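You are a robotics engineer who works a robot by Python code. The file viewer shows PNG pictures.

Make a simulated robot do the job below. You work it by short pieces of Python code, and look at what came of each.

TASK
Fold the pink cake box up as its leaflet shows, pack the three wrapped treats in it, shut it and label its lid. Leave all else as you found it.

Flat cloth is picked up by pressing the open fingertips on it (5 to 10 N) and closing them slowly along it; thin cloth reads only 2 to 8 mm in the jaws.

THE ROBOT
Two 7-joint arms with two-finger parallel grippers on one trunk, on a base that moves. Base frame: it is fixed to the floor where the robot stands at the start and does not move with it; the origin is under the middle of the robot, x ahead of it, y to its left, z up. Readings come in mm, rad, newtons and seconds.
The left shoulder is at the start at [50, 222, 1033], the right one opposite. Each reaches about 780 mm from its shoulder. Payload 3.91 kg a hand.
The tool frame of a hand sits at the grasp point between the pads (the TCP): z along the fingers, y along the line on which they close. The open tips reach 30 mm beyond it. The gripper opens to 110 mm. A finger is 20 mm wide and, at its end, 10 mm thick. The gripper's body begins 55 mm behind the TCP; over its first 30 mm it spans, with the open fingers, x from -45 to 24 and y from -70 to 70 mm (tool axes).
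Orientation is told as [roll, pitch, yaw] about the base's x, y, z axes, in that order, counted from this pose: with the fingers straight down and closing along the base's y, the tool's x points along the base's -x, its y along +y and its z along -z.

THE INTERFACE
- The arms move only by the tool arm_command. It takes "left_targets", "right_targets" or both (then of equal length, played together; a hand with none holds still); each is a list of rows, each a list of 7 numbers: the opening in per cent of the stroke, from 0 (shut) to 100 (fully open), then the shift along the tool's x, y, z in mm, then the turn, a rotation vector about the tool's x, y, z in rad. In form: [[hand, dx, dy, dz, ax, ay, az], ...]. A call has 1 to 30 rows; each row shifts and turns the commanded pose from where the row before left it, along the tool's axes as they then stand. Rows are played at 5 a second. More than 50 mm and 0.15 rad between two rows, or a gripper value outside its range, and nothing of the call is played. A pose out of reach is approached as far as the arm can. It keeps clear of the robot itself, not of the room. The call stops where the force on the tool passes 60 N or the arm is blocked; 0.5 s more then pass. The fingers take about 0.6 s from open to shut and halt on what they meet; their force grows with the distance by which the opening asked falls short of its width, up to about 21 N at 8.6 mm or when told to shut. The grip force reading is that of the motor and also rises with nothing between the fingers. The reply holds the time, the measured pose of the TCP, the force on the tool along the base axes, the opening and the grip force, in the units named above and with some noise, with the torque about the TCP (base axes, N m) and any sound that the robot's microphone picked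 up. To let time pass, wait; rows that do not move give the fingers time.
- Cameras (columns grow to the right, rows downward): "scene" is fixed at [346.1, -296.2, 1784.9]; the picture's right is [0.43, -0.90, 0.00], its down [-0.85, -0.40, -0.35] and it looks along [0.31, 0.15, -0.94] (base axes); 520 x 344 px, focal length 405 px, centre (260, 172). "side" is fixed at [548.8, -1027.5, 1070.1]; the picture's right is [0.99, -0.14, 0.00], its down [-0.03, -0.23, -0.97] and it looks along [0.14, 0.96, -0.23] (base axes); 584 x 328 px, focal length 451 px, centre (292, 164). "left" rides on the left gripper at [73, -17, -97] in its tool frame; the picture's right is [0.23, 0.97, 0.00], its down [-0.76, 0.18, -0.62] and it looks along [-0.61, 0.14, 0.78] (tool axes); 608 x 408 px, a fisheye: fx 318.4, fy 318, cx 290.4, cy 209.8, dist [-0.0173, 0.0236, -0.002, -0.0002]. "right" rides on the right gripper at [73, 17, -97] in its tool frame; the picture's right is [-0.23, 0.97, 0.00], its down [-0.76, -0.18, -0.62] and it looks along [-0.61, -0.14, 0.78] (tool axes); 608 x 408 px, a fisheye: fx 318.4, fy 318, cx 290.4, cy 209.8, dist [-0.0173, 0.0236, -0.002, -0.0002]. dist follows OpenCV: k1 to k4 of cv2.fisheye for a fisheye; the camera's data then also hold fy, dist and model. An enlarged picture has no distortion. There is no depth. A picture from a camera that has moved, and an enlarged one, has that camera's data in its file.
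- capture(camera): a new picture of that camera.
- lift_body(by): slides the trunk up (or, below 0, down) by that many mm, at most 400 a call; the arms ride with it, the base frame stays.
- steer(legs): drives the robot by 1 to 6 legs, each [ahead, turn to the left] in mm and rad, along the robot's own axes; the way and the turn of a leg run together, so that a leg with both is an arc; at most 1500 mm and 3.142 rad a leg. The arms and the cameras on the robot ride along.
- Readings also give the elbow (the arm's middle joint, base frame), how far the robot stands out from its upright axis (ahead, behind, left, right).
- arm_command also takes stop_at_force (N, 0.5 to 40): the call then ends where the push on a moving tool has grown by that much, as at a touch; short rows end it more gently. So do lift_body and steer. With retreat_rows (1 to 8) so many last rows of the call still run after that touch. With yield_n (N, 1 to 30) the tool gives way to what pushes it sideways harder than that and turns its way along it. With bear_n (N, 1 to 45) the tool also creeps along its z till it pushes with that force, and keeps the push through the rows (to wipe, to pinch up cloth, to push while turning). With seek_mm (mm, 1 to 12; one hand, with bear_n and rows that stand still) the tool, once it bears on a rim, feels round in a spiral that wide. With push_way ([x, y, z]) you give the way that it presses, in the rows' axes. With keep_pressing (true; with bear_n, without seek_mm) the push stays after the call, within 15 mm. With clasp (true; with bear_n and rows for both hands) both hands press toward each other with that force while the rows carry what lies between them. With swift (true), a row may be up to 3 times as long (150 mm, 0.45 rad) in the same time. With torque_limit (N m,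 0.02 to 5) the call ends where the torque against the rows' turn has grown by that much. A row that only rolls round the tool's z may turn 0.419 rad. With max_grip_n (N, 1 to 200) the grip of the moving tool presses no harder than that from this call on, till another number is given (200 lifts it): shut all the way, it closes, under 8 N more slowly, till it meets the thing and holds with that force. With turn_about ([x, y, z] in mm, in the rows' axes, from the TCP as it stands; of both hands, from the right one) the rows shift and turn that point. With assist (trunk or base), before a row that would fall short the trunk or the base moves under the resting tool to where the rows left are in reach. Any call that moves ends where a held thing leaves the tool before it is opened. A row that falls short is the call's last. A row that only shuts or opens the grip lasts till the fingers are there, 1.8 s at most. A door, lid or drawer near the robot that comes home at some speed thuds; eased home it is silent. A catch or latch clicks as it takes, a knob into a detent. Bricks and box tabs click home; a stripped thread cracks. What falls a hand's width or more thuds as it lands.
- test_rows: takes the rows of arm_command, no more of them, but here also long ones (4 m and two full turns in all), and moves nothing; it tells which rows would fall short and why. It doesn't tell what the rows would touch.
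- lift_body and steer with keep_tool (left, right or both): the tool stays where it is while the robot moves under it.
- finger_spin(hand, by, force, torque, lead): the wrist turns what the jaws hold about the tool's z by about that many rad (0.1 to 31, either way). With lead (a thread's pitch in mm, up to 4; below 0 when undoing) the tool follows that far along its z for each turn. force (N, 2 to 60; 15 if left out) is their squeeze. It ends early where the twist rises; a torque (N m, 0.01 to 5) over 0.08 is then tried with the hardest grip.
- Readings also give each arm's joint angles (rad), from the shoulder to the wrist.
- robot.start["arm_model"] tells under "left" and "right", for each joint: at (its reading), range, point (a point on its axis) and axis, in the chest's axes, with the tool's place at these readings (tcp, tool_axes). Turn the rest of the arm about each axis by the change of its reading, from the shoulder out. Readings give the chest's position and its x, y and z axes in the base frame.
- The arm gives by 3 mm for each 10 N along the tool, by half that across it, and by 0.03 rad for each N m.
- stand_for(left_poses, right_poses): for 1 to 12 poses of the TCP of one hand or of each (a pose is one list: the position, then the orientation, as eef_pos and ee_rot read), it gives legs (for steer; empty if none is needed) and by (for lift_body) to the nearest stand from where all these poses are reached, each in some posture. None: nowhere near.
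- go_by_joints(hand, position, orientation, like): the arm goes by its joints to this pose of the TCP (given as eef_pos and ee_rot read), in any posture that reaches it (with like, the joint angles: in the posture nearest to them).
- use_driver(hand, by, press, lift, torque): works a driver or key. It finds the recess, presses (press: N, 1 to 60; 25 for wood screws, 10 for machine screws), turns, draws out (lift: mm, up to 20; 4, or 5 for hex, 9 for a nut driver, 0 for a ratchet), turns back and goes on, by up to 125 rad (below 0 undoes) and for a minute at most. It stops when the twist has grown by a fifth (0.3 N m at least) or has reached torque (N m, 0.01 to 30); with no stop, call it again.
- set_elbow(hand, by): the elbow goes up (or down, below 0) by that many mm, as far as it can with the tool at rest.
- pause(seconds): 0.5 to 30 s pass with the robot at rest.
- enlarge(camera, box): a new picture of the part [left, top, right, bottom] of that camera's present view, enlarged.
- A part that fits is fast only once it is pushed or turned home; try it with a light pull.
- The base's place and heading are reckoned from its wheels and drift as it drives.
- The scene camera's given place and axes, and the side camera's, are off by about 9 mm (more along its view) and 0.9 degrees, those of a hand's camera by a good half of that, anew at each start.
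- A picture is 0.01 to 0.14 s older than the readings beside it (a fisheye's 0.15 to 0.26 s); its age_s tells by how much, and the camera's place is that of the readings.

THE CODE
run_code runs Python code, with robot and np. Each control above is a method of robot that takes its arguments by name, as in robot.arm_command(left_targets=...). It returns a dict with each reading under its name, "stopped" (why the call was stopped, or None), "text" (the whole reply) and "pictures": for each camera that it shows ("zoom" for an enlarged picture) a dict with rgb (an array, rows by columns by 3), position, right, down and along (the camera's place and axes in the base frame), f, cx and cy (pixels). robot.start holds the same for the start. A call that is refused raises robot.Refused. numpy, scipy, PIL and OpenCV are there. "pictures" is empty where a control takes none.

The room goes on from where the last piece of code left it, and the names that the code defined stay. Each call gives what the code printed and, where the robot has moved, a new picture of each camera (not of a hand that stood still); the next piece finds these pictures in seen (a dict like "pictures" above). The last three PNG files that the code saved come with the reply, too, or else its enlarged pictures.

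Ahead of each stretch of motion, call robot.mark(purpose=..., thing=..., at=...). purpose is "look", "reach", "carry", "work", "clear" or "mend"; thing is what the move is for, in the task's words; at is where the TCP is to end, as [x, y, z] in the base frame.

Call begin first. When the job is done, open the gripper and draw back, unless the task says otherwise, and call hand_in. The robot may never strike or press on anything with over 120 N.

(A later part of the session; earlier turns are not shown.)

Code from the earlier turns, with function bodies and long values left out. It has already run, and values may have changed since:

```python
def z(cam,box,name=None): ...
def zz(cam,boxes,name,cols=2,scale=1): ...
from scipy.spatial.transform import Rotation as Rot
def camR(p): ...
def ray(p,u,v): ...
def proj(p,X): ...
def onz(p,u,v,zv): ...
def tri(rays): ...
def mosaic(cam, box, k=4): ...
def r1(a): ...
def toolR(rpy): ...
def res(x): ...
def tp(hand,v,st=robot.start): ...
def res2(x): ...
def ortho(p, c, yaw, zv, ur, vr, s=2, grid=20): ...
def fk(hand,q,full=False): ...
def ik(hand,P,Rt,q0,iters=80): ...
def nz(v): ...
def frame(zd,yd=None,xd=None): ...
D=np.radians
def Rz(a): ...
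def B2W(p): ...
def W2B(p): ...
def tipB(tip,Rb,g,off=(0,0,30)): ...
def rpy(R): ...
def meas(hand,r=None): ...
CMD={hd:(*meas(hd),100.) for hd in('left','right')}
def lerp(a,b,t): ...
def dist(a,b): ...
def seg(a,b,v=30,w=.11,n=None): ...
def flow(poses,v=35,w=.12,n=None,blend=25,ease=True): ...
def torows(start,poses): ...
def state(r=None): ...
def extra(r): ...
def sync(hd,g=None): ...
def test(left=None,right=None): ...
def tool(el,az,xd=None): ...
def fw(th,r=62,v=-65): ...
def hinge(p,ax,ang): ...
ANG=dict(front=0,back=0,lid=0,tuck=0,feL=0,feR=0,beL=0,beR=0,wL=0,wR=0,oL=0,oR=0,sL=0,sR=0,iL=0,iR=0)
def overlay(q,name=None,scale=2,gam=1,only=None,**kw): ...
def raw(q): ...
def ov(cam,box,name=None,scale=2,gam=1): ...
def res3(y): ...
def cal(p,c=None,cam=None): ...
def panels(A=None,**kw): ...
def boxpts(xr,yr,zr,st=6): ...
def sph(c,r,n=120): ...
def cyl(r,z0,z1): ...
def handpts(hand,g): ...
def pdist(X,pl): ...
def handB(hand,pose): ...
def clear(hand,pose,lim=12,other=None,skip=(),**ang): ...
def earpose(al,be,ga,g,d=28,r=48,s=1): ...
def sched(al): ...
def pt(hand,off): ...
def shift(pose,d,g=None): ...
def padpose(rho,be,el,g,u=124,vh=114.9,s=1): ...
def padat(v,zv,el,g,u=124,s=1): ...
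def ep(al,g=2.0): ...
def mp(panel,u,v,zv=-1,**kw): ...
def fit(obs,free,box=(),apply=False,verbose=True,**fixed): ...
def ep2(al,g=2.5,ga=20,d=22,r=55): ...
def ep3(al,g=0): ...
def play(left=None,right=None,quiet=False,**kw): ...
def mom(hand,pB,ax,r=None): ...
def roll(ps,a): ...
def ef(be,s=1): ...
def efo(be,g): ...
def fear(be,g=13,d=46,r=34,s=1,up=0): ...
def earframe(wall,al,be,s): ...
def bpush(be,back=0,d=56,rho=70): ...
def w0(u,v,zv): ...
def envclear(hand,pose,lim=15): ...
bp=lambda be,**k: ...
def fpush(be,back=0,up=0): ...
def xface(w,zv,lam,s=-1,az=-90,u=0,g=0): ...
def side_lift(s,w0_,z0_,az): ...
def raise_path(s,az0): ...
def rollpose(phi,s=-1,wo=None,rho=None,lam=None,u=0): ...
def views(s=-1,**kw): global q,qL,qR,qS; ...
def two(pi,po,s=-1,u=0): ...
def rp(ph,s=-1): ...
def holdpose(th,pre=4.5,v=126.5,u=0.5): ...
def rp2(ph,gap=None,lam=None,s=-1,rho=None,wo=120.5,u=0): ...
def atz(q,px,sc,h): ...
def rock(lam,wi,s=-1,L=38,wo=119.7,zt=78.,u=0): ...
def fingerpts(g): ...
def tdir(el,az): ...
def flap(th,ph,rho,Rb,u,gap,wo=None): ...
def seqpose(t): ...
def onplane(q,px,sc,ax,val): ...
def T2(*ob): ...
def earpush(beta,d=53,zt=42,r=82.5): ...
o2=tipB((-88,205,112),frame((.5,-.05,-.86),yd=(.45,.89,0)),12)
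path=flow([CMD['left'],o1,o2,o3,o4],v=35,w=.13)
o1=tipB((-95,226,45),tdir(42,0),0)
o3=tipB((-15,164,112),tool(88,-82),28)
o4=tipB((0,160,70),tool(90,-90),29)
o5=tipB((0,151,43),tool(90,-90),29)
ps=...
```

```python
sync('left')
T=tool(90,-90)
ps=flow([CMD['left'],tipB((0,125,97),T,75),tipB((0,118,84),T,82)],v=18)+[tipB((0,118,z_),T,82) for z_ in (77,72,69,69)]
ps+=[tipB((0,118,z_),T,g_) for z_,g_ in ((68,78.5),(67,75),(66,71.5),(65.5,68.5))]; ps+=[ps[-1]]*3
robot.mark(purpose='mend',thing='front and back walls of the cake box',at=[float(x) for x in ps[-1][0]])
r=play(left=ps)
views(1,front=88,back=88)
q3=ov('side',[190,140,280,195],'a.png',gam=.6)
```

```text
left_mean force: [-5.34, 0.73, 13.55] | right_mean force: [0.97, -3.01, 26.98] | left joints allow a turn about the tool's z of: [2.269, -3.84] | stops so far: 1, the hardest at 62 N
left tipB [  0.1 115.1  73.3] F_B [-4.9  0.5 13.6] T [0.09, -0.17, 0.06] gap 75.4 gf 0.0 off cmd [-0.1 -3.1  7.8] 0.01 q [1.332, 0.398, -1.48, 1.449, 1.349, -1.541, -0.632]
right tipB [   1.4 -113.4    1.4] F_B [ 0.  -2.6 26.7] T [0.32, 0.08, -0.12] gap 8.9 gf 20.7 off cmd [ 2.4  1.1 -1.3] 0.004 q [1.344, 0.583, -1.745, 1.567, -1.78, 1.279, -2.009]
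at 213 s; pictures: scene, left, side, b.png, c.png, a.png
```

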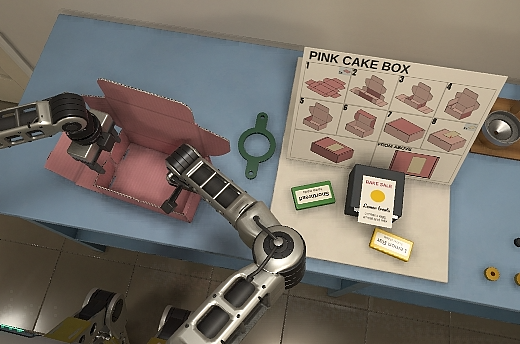

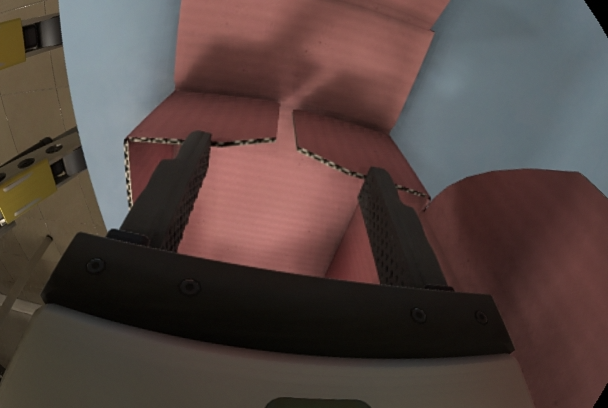

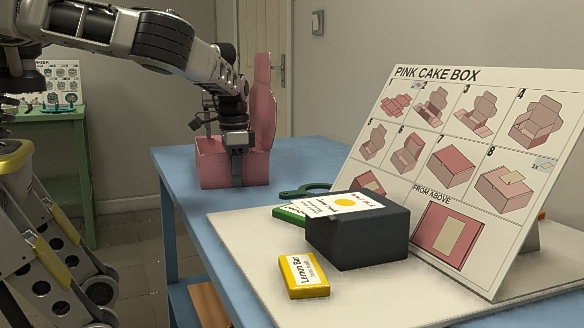

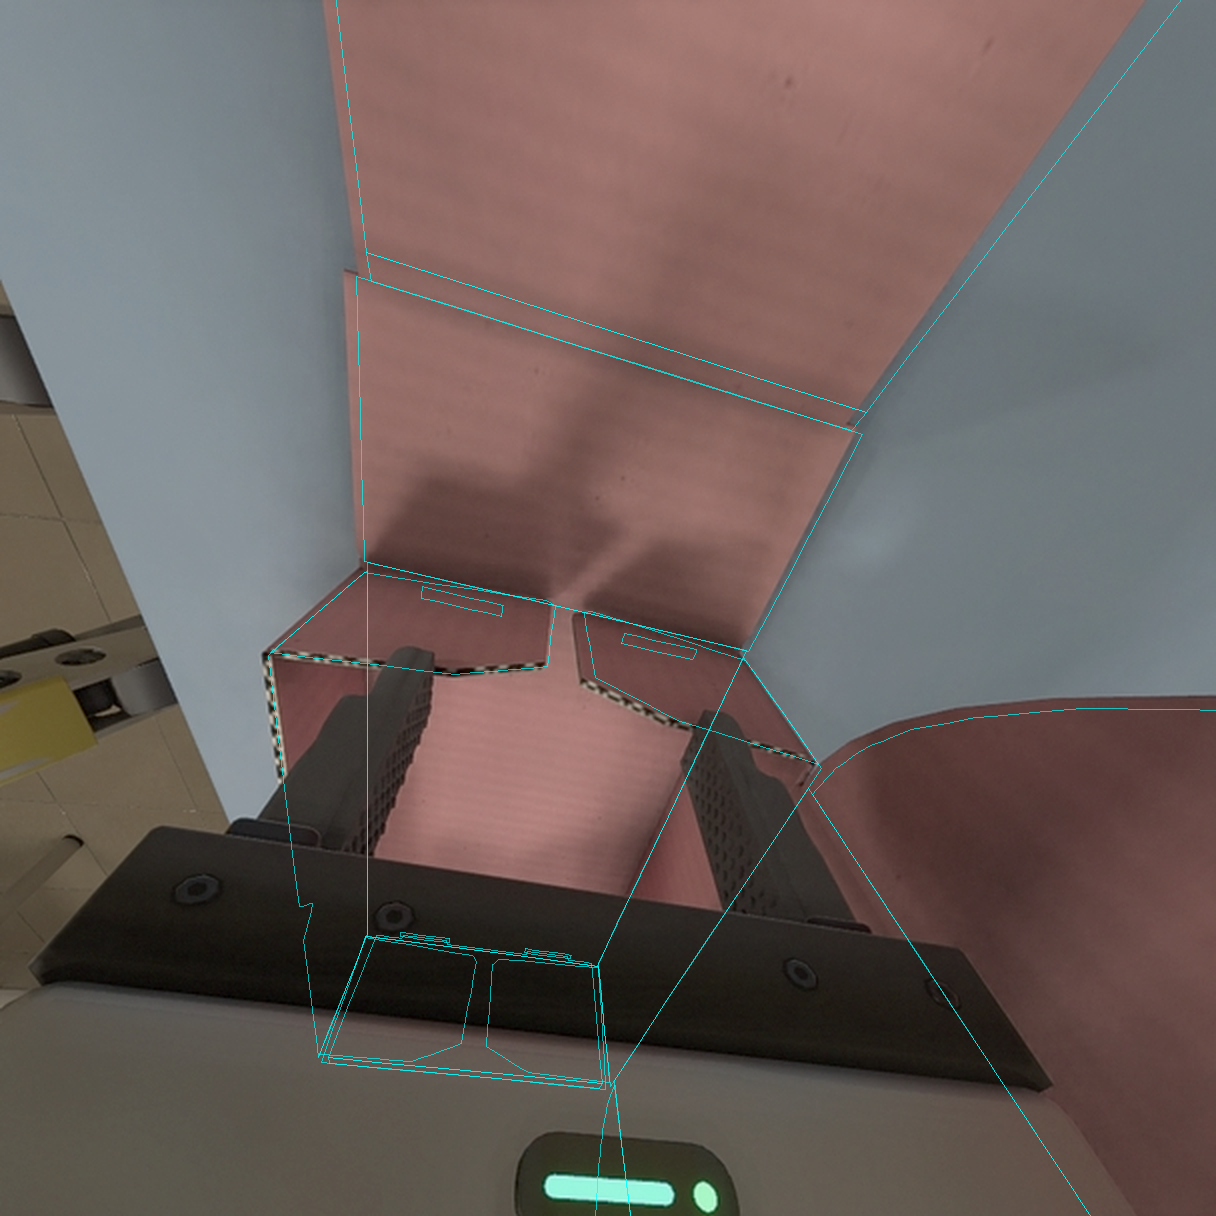

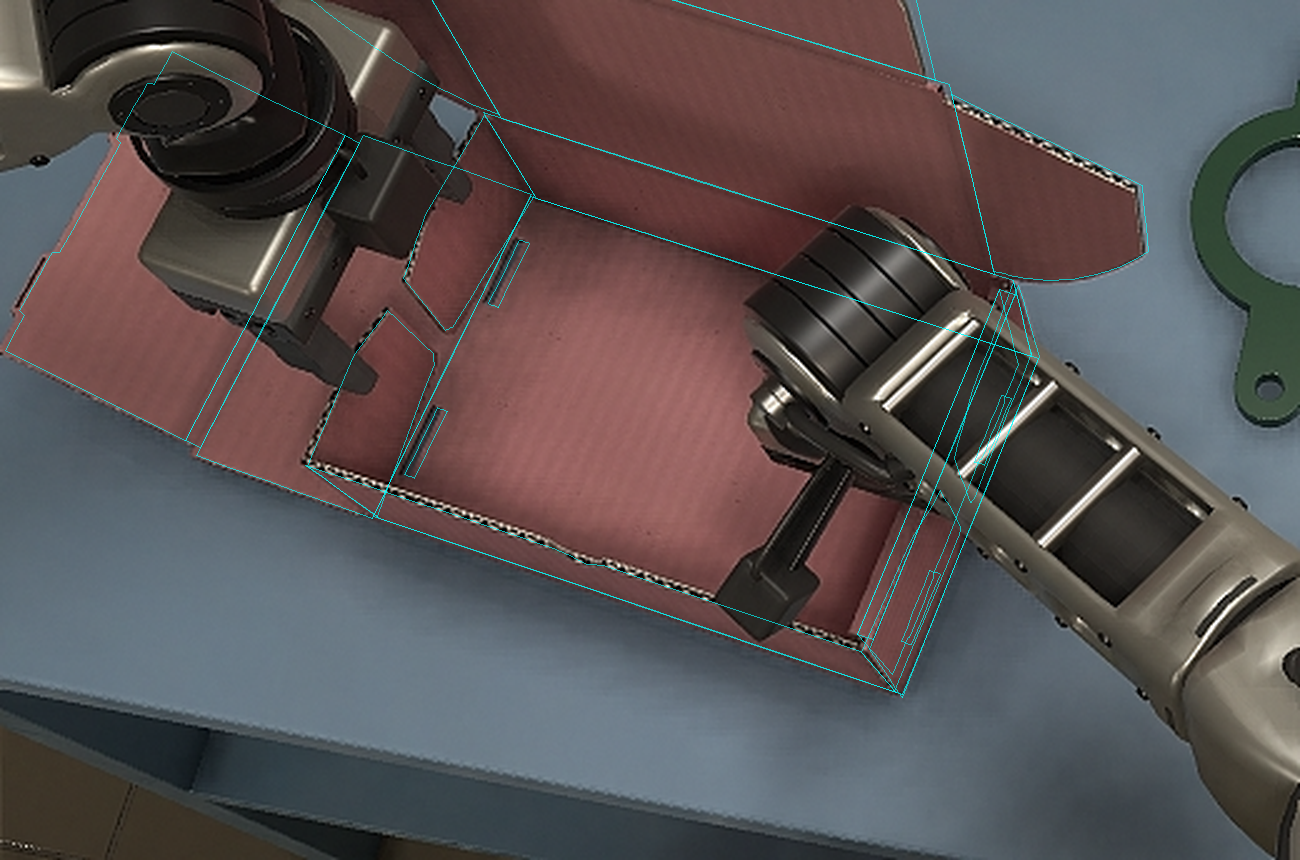

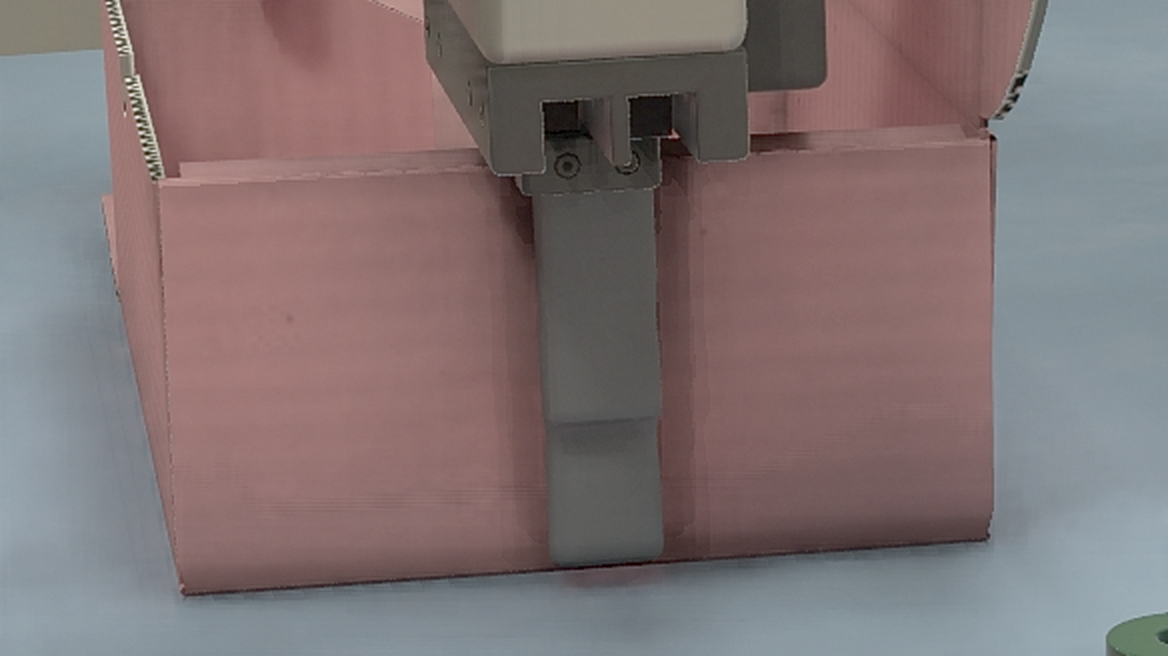

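```python
c=CMD['right']
ps=[shift(c,(0,-0.5,12),0),shift(c,(0,-1,15),13),shift(c,(0,-1,26),13),shift(c,(0,-1,33),13),shift(c,(0,-1,33),0),shift(c,(0,-1,33),0)]
robot.mark(purpose='mend',thing='right inner wall of the cake box',at=[float(x) for x in meas('right')[0]+[0,0,12]])
r=play(right=ps)
r=play(right=[CMD['right']]*8,bear_n=35)
q3=ov('side',[190,140,280,195],'a.png',gam=.6)
q1=ov('right',[190,0,350,160],'b.png',gam=.5)
```

```text
left_mean force: [-3.07, -0.46, 14.35] | right_mean force: [0.39, 1.76, -0.01] | right joints allow a turn about the tool's z of: [5.061, -0.873] | stops so far: 1, the hardest at 62 N
left tipB [  2.2 115.   71.9] F_B [-3.2  1.  14.6] T [0.07, -0.14, 0.03] gap 74.0 gf 0.1 off cmd [ 1.8 -3.   6.4] 0.015 q [1.332, 0.403, -1.478, 1.456, 1.346, -1.538, -0.628]
right tipB [  -1.  -114.7   20.7] F_B [ 0.9  2.2 -0.5] T [0.12, 0.06, -0.11] gap 9.0 gf 20.9 off cmd [  0.2   1.3 -15. ] 0.022 q [1.382, 0.593, -1.735, 1.604, -1.756, 1.332, -1.995]
left_mean force: [0.81, -1.17, 12.34] | right_mean force: [-3.74, -2.6, 21.69] | right joints allow a turn about the tool's z of: [5.585, -0.873] | stops so far: 1, the hardest at 62 N
left tipB [  2.  114.6  72. ] F_B [ 1.8 -0.9 12.1] T [0.02, -0.08, -0.04] gap 74.6 gf 0.1 off cmd [ 1.6 -3.4  6.5] 0.013 q [1.33, 0.4, -1.478, 1.449, 1.346, -1.534, -0.637]
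right tipB [  -0.1 -115.9    9.2] F_B [-4.8 -3.8 30. ] T [0.29, -0.03, -0.25] gap 9.3 gf 20.8 off cmd [0. 0. 0.] 0.0 q [1.353, 0.593, -1.737, 1.581, -1.775, 1.293, -2.007]
at 217 s; pictures: scene, right, side, a.png, b.png
```

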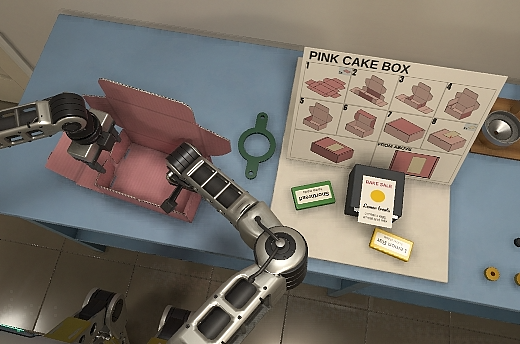

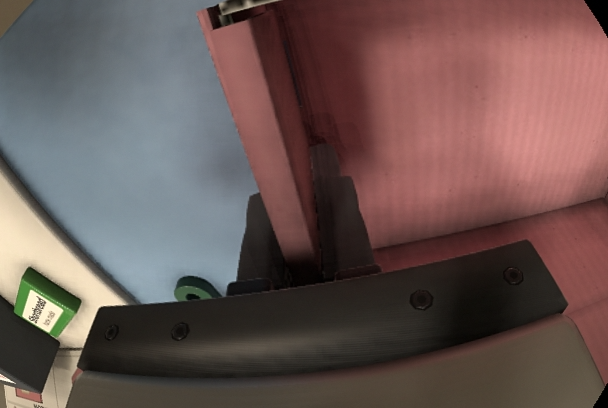

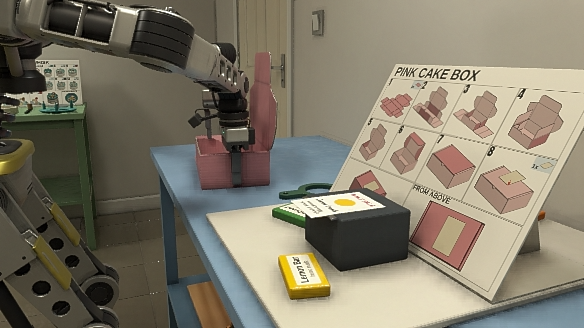

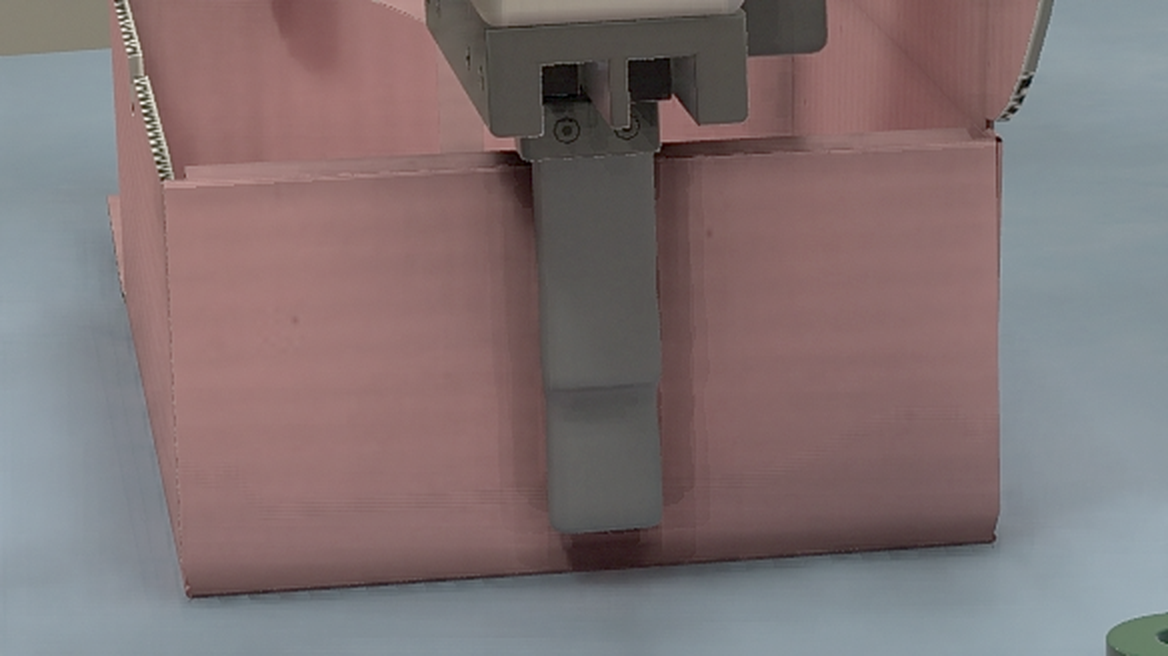

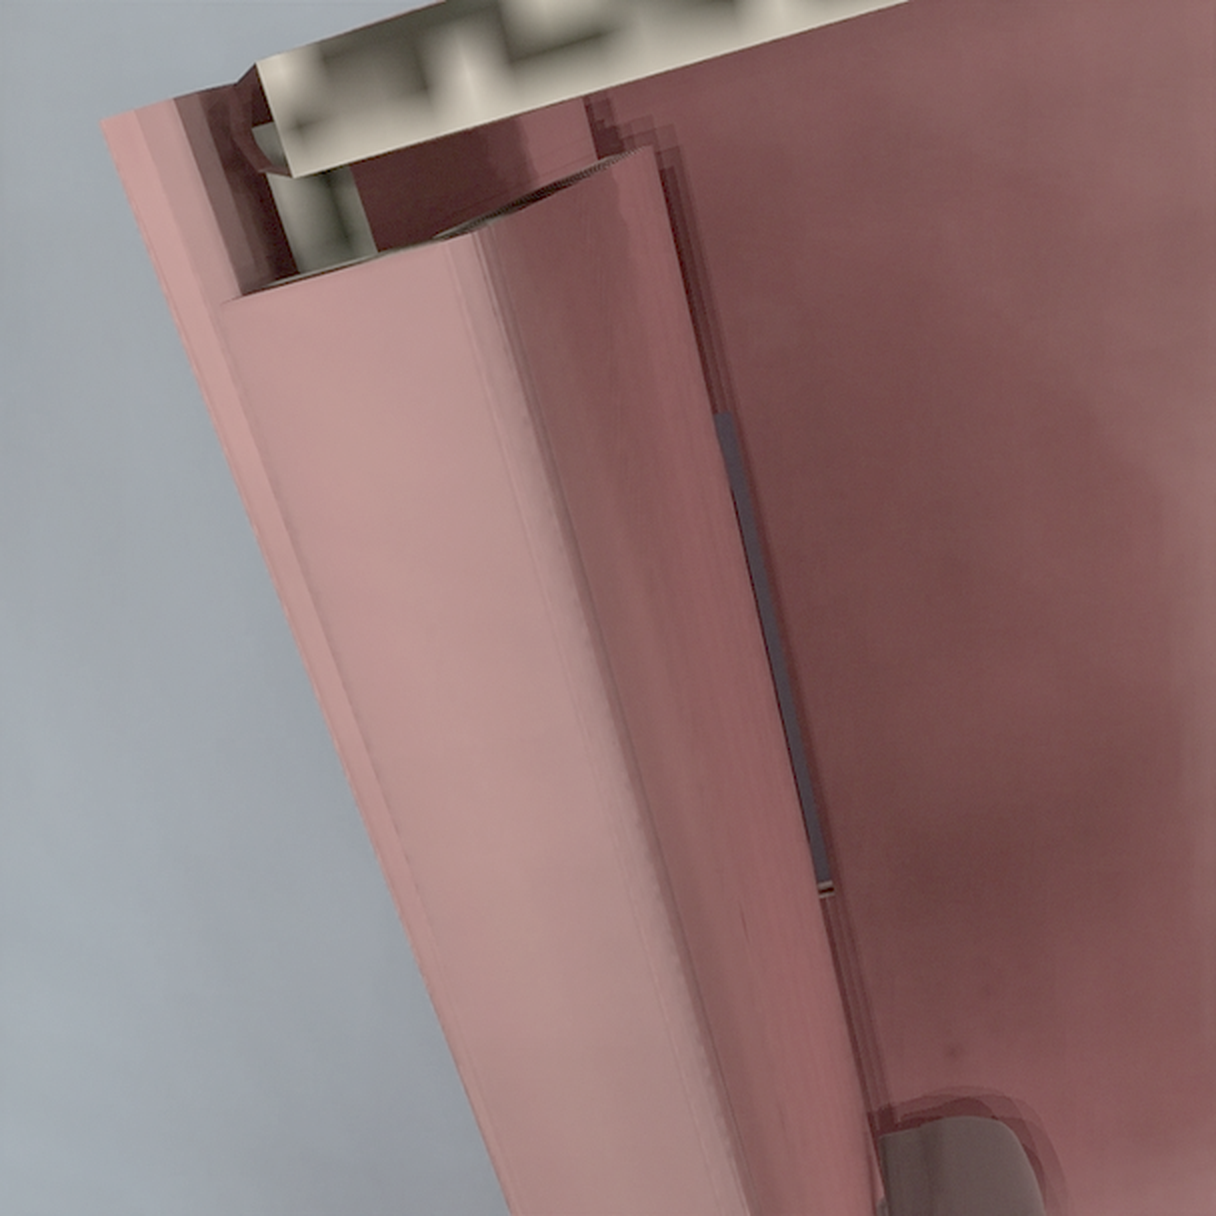

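```python
c=CMD['right']
ps=[shift(c,d,0) for d in ((1,-3,0),(2,-6,0),(2,-8,-1),(2,-8,-3.5),(2,-8,-6),(2,-8,-6),(2,-8,-6))]
r=play(right=ps)
q3=ov('side',[190,140,280,195],'a.png',gam=.6)
q1=ov('right',[190,0,350,160],'b.png',gam=.5)
```

```text
left_mean force: [1.41, -0.54, 11.99] | right_mean force: [-4.9, 9.02, 30.23] | right joints allow a turn about the tool's z of: [5.585, -0.873] | stops so far: 1, the hardest at 62 N
left tipB [  1.9 115.4  71.9] F_B [ 1.7 -0.6 12. ] T [0.03, -0.02, 0.0] gap 74.5 gf 0.0 off cmd [ 1.4 -2.5  6.4] 0.015 q [1.33, 0.4, -1.478, 1.449, 1.347, -1.534, -0.637]
right tipB [   1.1 -115.7    4.1] F_B [-7.1 10.4 28.8] T [0.28, -0.09, -0.26] gap 9.2 gf 20.7 off cmd [-0.8  7.9  0.9] 0.01 q [1.344, 0.597, -1.738, 1.576, -1.778, 1.276, -2.023]
at 218 s; pictures: scene, right, side, a.png, b.png
```

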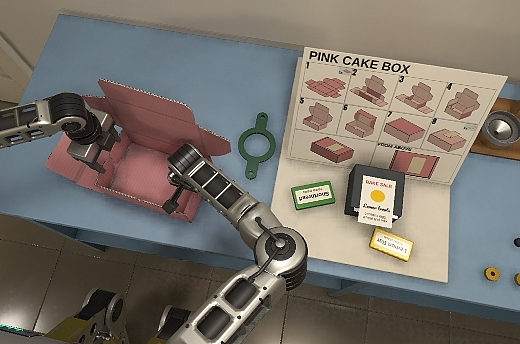

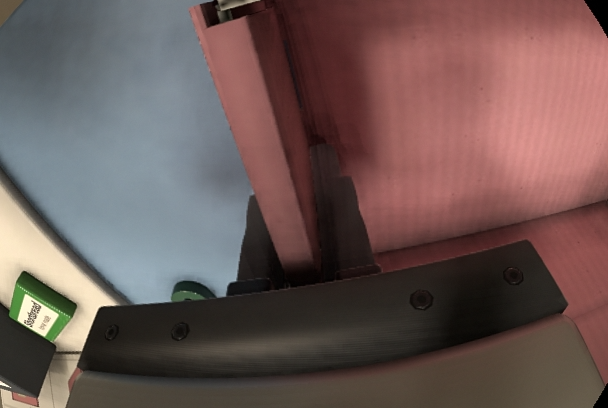

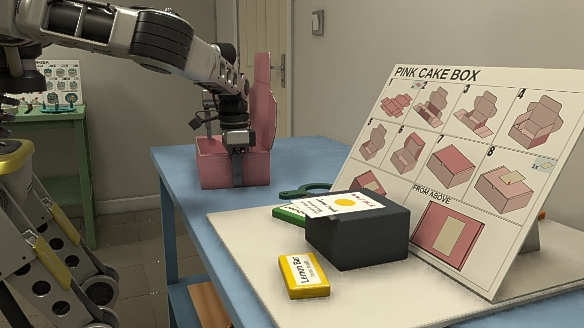

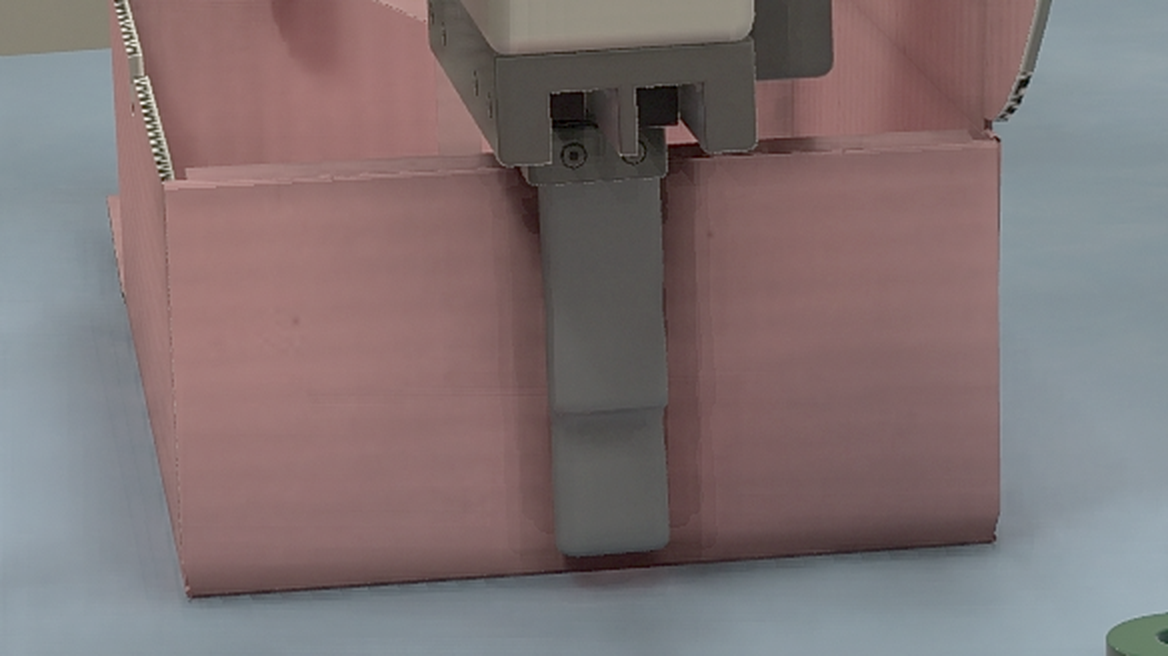

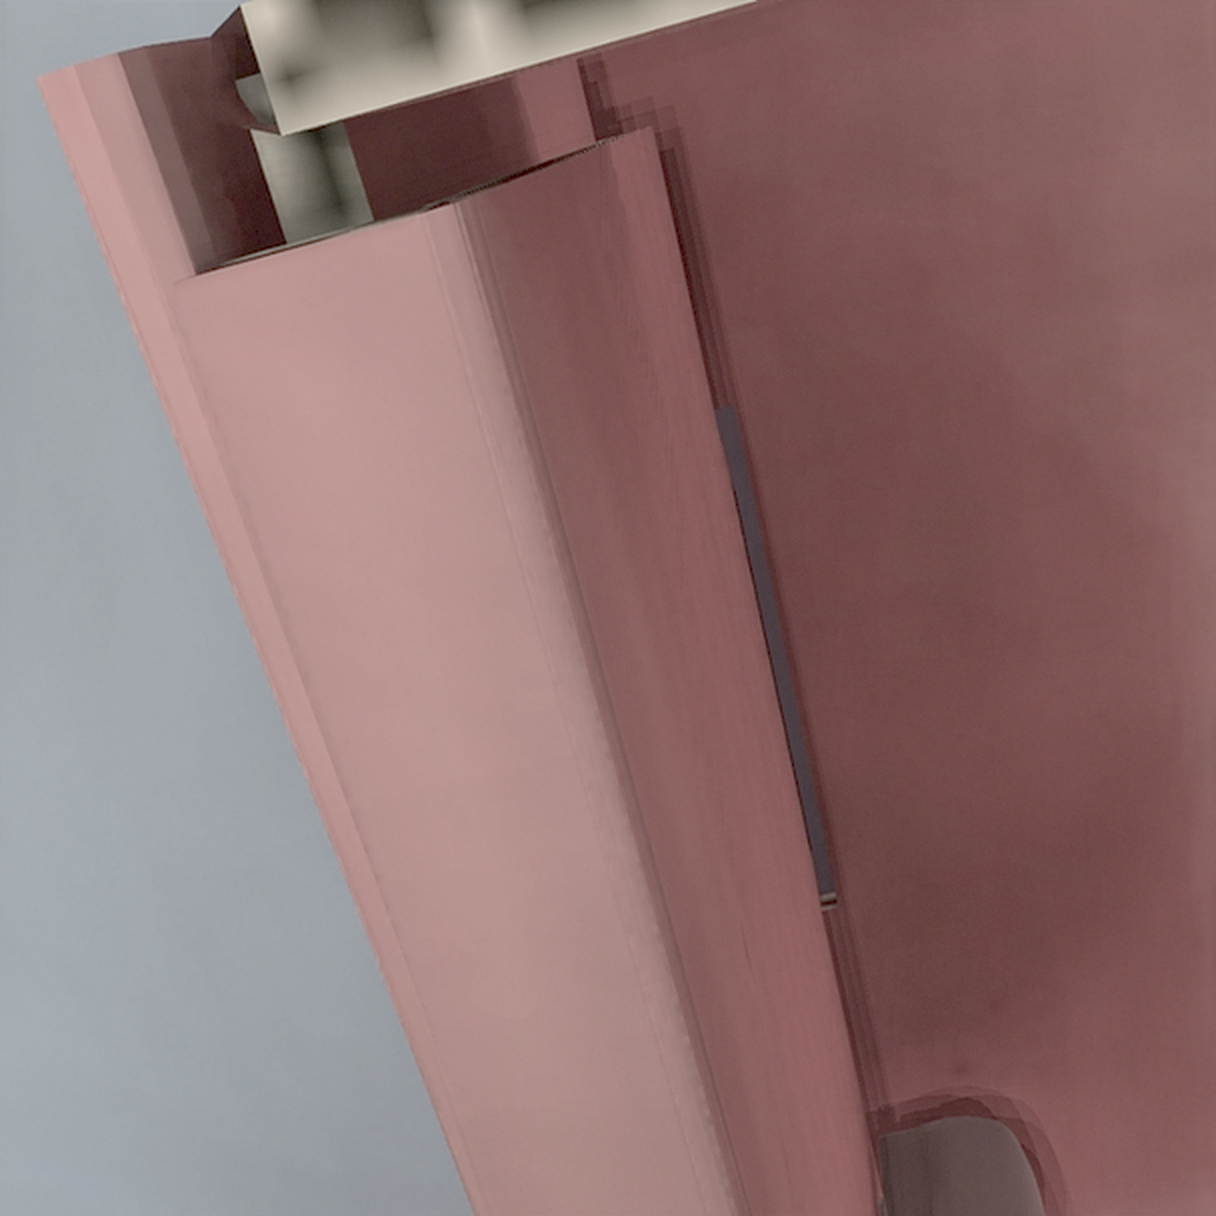

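```python
c=CMD['right']
ps=[shift(c,(-3,4,7),0),shift(c,(-5,6,13),0),shift(c,(-5,6,16),15),shift(c,(-5,6,25),15),shift(c,(-5,6,33),15),shift(c,(-5,6,33),15)]
r=play(right=ps); sync('right',15)
q3=ov('side',[190,140,280,195],'a.png',gam=.6)
q1=ov('right',[190,0,370,200],'b.png',gam=.5)
```

```text
right joints allow a turn about the tool's z of: [5.061, -0.873] | stops so far: 1, the hardest at 62 N
left tipB [  2.1 114.5  71.8] F_B [-2.3 -0.6 14.2] T [0.0, -0.15, 0.04] gap 74.3 gf 0.1 off cmd [ 1.7 -3.5  6.3] 0.014 q [1.332, 0.401, -1.478, 1.456, 1.347, -1.536, -0.632]
right tipB [  -3.2 -118.4   22. ] F_B [-0.6 -0.4 -0.3] T [-0.01, -0.02, 0.01] gap 16.2 gf 0.1 off cmd [  0.3  -0.  -14.2] 0.023 q [1.379, 0.602, -1.73, 1.611, -1.756, 1.335, -2.007]
at 220 s; pictures: scene, right, side, a.png, b.png
```

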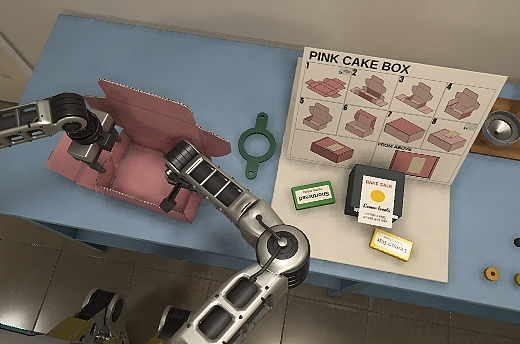

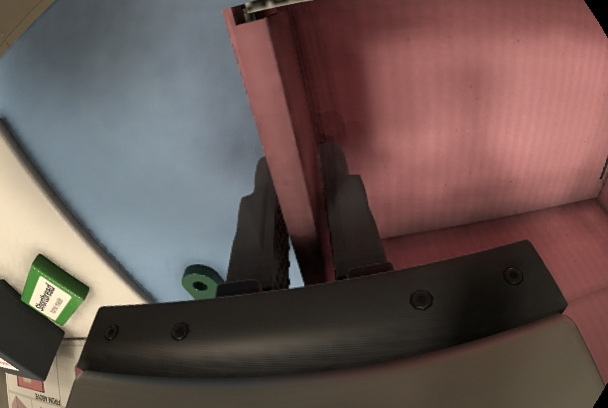

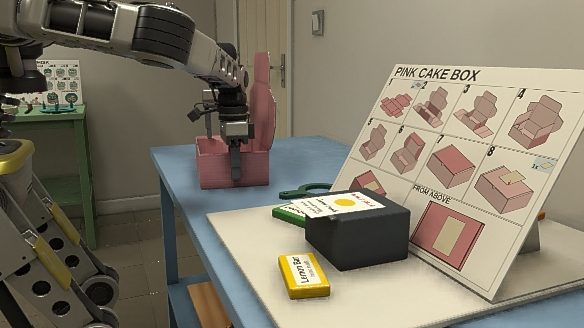

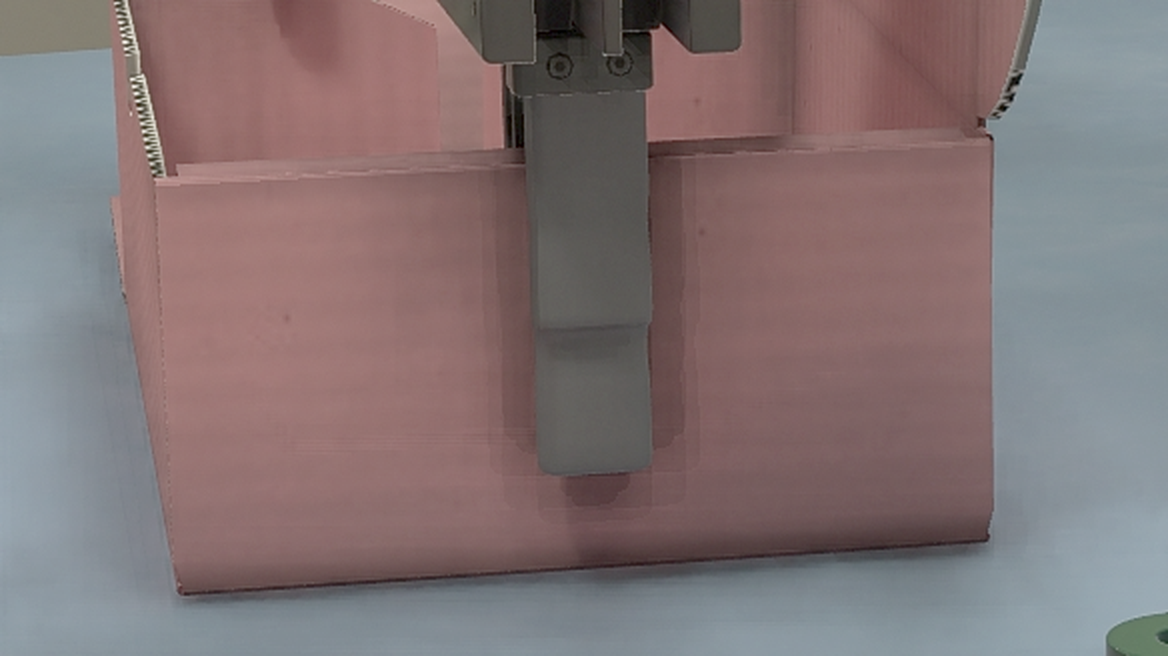

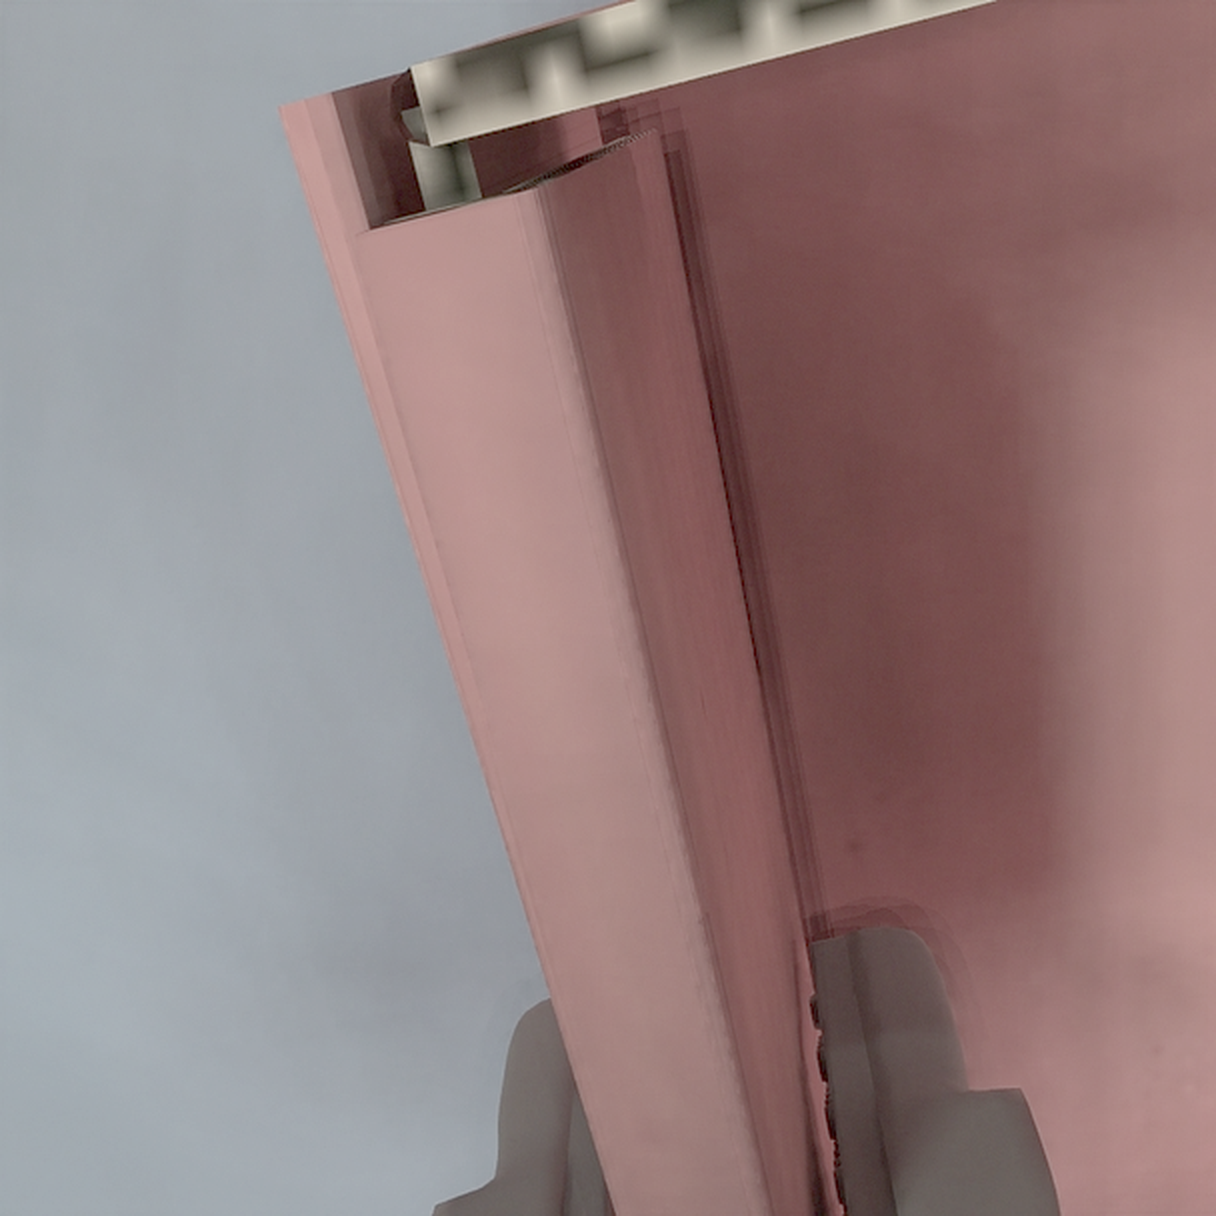

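```python
T=tool(90,0)
ps=flow([CMD['right'],tipB((-2,-117,70),T,15),tipB((0,-115.5,90),T,15)],v=30)+[tipB((0,-114,90),T,0),tipB((0,-114,83),T,0),tipB((0,-114,80),T,0)]
robot.mark(purpose='work',thing='top of the right wall of the cake box',at=[float(x) for x in ps[-1][0]])
r=play(right=ps)
r=play(right=[CMD['right']]*6,bear_n=24,keep_pressing=True)
q3=ov('side',[190,140,280,195],'a.png',gam=.6)
q1=ov('right',[190,20,370,220],'b.png',gam=.5)
```

```text
right joints allow a turn about the tool's z of: [5.061, -0.873] | stops so far: 1, the hardest at 62 N
left tipB [  1.7 115.4  72.9] F_B [-2.3 -0.8 14. ] T [0.05, -0.15, -0.04] gap 74.3 gf 0.1 off cmd [ 1.3 -2.5  7.4] 0.014 q [1.332, 0.401, -1.478, 1.454, 1.347, -1.536, -0.634]
right tipB [   0.2 -114.5   80.3] F_B [-1.1 -0.8  4.9] T [-0.06, 0.03, -0.01] gap 0.3 gf 15.8 off cmd [ 0.1 -0.5  0.3] 0.003 q [1.468, 0.635, -1.662, 1.667, -1.67, 1.429, -1.99]
left_mean force: [1.17, -1.24, 12.39] | right_mean force: [-3.8, -2.57, 20.46] | right joints allow a turn about the tool's z of: [5.061, -0.873] | stops so far: 1, the hardest at 62 N
left tipB [  1.7 115.6  72.9] F_B [ 0.1 -1.3 13.5] T [0.02, -0.06, -0.02] gap 74.4 gf 0.0 off cmd [ 1.3 -2.3  7.4] 0.014 q [1.33, 0.4, -1.478, 1.449, 1.347, -1.534, -0.637]
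right tipB [   1.7 -113.2   78.6] F_B [-4.4 -1.3 22. ] T [-0.12, 0.13, -0.01] gap 0.3 gf 15.6 off cmd [0. 0. 0.] 0.0 q [1.463, 0.63, -1.66, 1.662, -1.674, 1.426, -1.991]
at 224 s; pictures: scene, right, side, a.png, b.png
```

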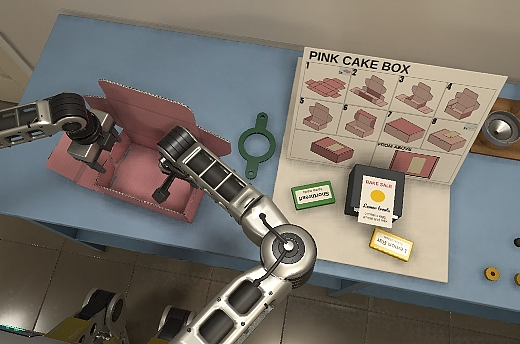

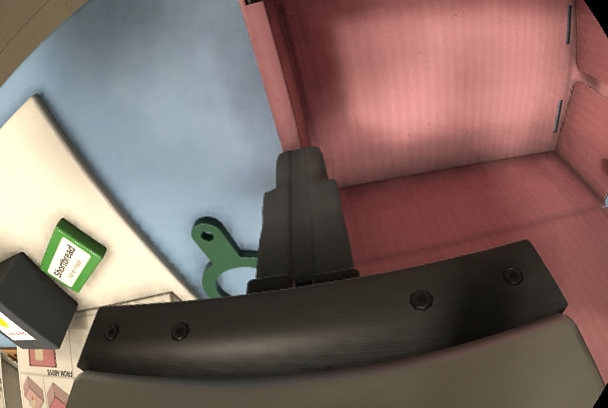

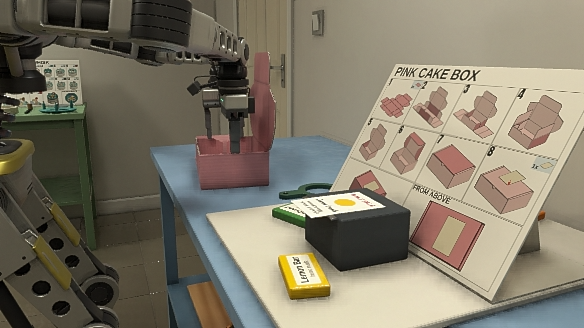

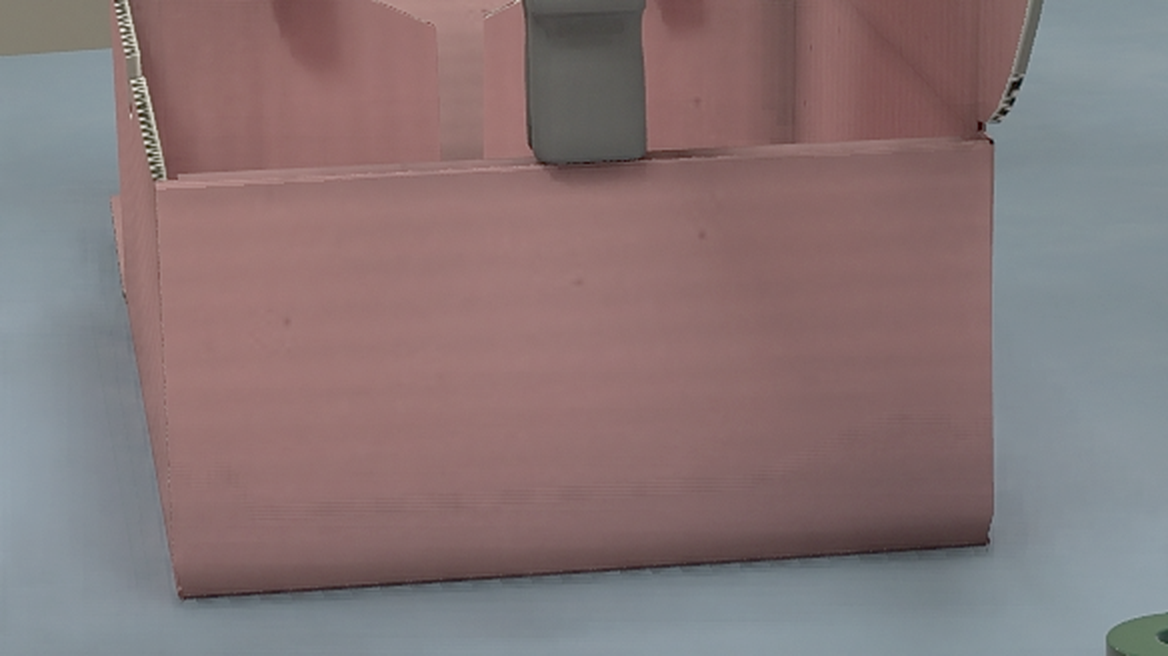

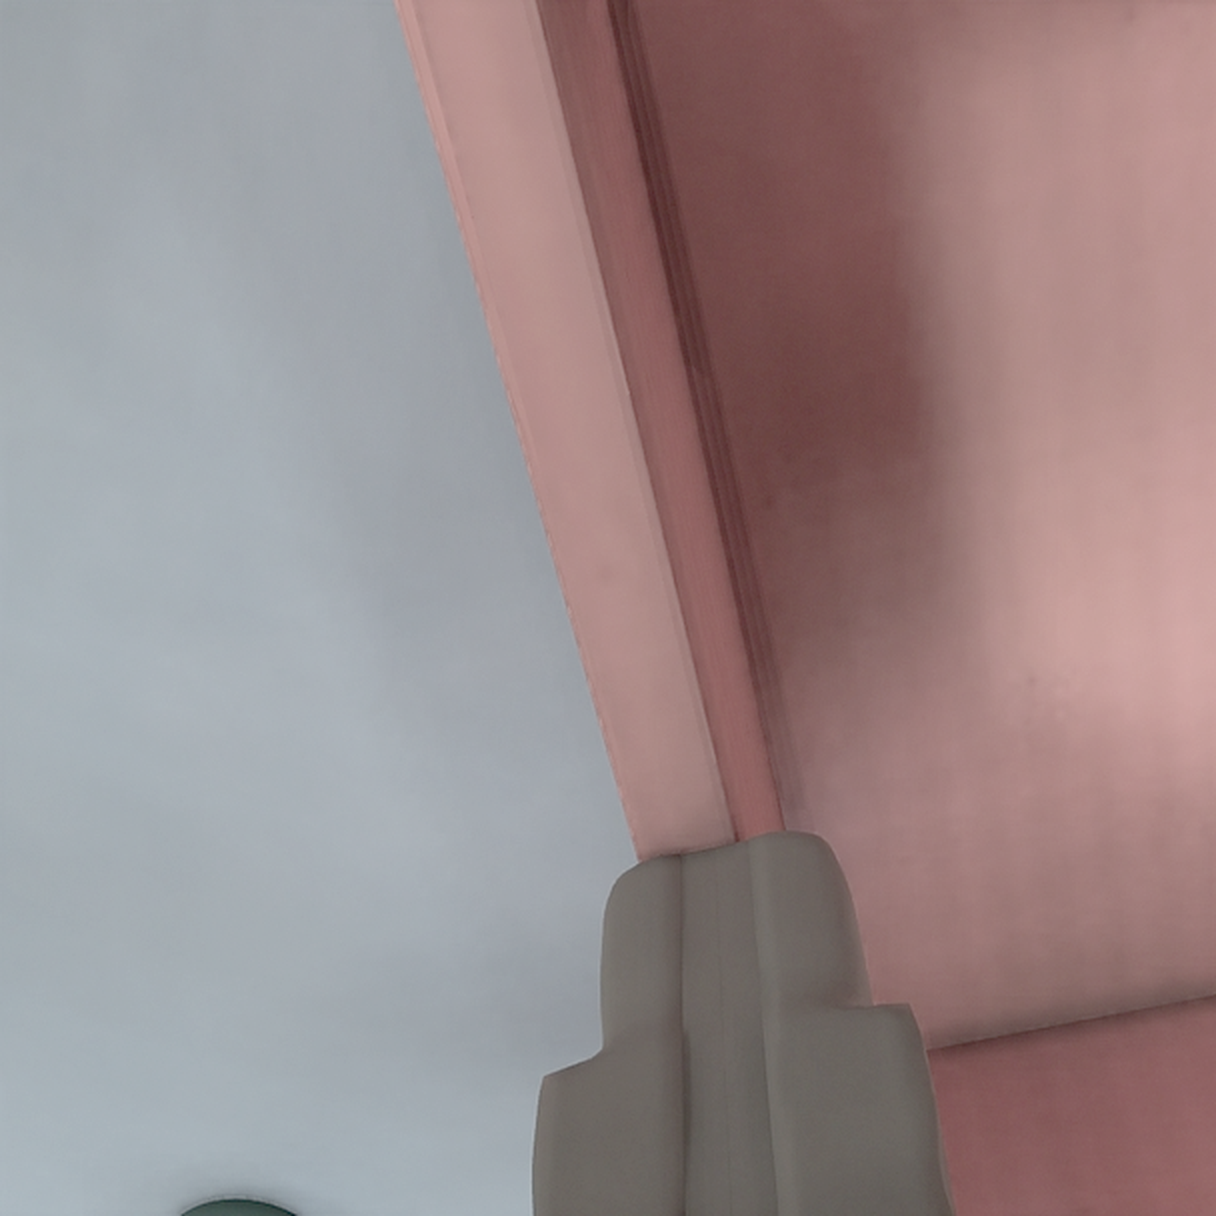

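```python
views(1,front=88,back=88)
SEQ=[(5,33,20,38,-68,-30,0,None),(20,38,20,38,-70,-30,0,None),(40,43,20,40,-74,-26,16,None),(60,48,21,40,-80,-18,36,None),(76,52,24,40,-86,-8,47,None),(86,56,29,41,-90,-2,47,None),(90,62,34,44,-90,0,47,121.3)]
for t in np.arange(0,6.01,.5):
    p,A=seqpose(t); g=p[2]*1.1; print(t,round(g),W2B(p[0]+p[1]@[0,-g/2,30]).round(0),W2B(p[0]+p[1]@[0,g/2,30]).round(0),clear('left',p,10,feL=86,beL=86,**A))
Rb=tdir(38,-68)
wp=[CMD['left'],shift(CMD['left'],(0,3,34)),tipB((-12,190,112),Rot.from_rotvec(.4*Rot.from_matrix(Rb@tool(90,-90).T).as_rotvec()).as_matrix()@tool(90,-90),40),tipB((-45,290,82),Rot.from_rotvec(.85*Rot.from_matrix(Rb@tool(90,-90).T).as_rotvec()).as_matrix()@tool(90,-90),0),tipB((-48,290,22),Rb,0),tipB((-38,250,13),Rb,0)]
path=flow(wp,v=38,w=.13); path[0]=(path[0][0],path[0][1],CMD['left'][2])
for p in path: print(W2B(p[0]+30*p[1][:,2]).round(0),round(p[2]),clear('left',p,12,oL=5,sL=30,iL=0,feL=86,beL=86,front=87,back=87),'|',envclear('left',p,12))
arc=flow([path[-1]]+[seqpose(t)[0] for t in np.arange(.5,6.01,.5)],v=18,w=.11,blend=16)
test(left=path+arc)
```

```text
0.0 0 [-30. 190. -28.] [-30. 190. -28.] f+/table -37, f-/table -30, f-/oL 3, f-/sL 1, f-/iL -1, body/table -28, body/iL -1
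0.5 0 [-30. 204.   1.] [-30. 204.   1.] f+/table -7, f-/table -1, f-/oL 4, f-/sL 3, f-/iL -1, body/table 2, body/iL -0
1.0 0 [-30. 210.  28.] [-30. 210.  28.] f+/iL 9, f-/sL 5, f-/iL -0
1.5 8 [-29. 204.  51.] [-27. 209.  45.] f-/iL -1
2.0 16 [-28. 191.  66.] [-24. 202.  55.] f-/iL -0
2.5 26 [-25. 176.  78.] [-19. 193.  60.] f-/iL -0
3.0 36 [-21. 158.  87.] [-15. 182.  61.] f-/iL -1
3.5 42 [-15. 143.  93.] [-11. 170.  62.] f-/iL -0
4.0 47 [ -9. 126.  96.] [ -7. 156.  60.] f-/iL -0
4.5 47 [ -6. 114.  98.] [ -4. 144.  62.] f-/iL -0
5.0 47 [ -2. 101.  99.] [ -2. 132.  63.] f+/oL 9, f-/iL -0
5.5 47 [-1. 94. 99.] [ -1. 126.  64.] f+/feL 5, f+/beL 6, f+/oL 5, f-/iL -0
6.0 47 [ 0. 87. 98.] [  0. 120.  64.] f+/feL 0, f+/beL 0, f+/oL 1, f+/sL 10, f-/iL -0
[ -0. 120.  83.] 68 f+/beL 8, f-/feL 8 | 
[ -2. 130. 101.] 65  | 
[ -4. 143. 103.] 60  | 
[ -7. 156. 105.] 54  | 
[ -9. 169. 108.] 49  | 
[-11. 182. 110.] 43  | 
[-15. 197. 110.] 37  | 
[-21. 214. 104.] 30  | 
[-26. 231.  99.] 23  | 
[-32. 248.  94.] 17  | 
[-37. 265.  89.] 10  | 
[-43. 282.  84.] 3  | 
[-46. 290.  65.] 0  | 
[-47. 290.  35.] 0  | 
[-42. 267.  17.] 0 f+/table 8, f-/iL 10 | 
[-38. 250.  13.] 0 f+/table 4, f-/table 11, f-/iL 2 | 
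left 29 every row is in reach
at 224 s; pictures: scene, side, a.png, b.png, c.png
```

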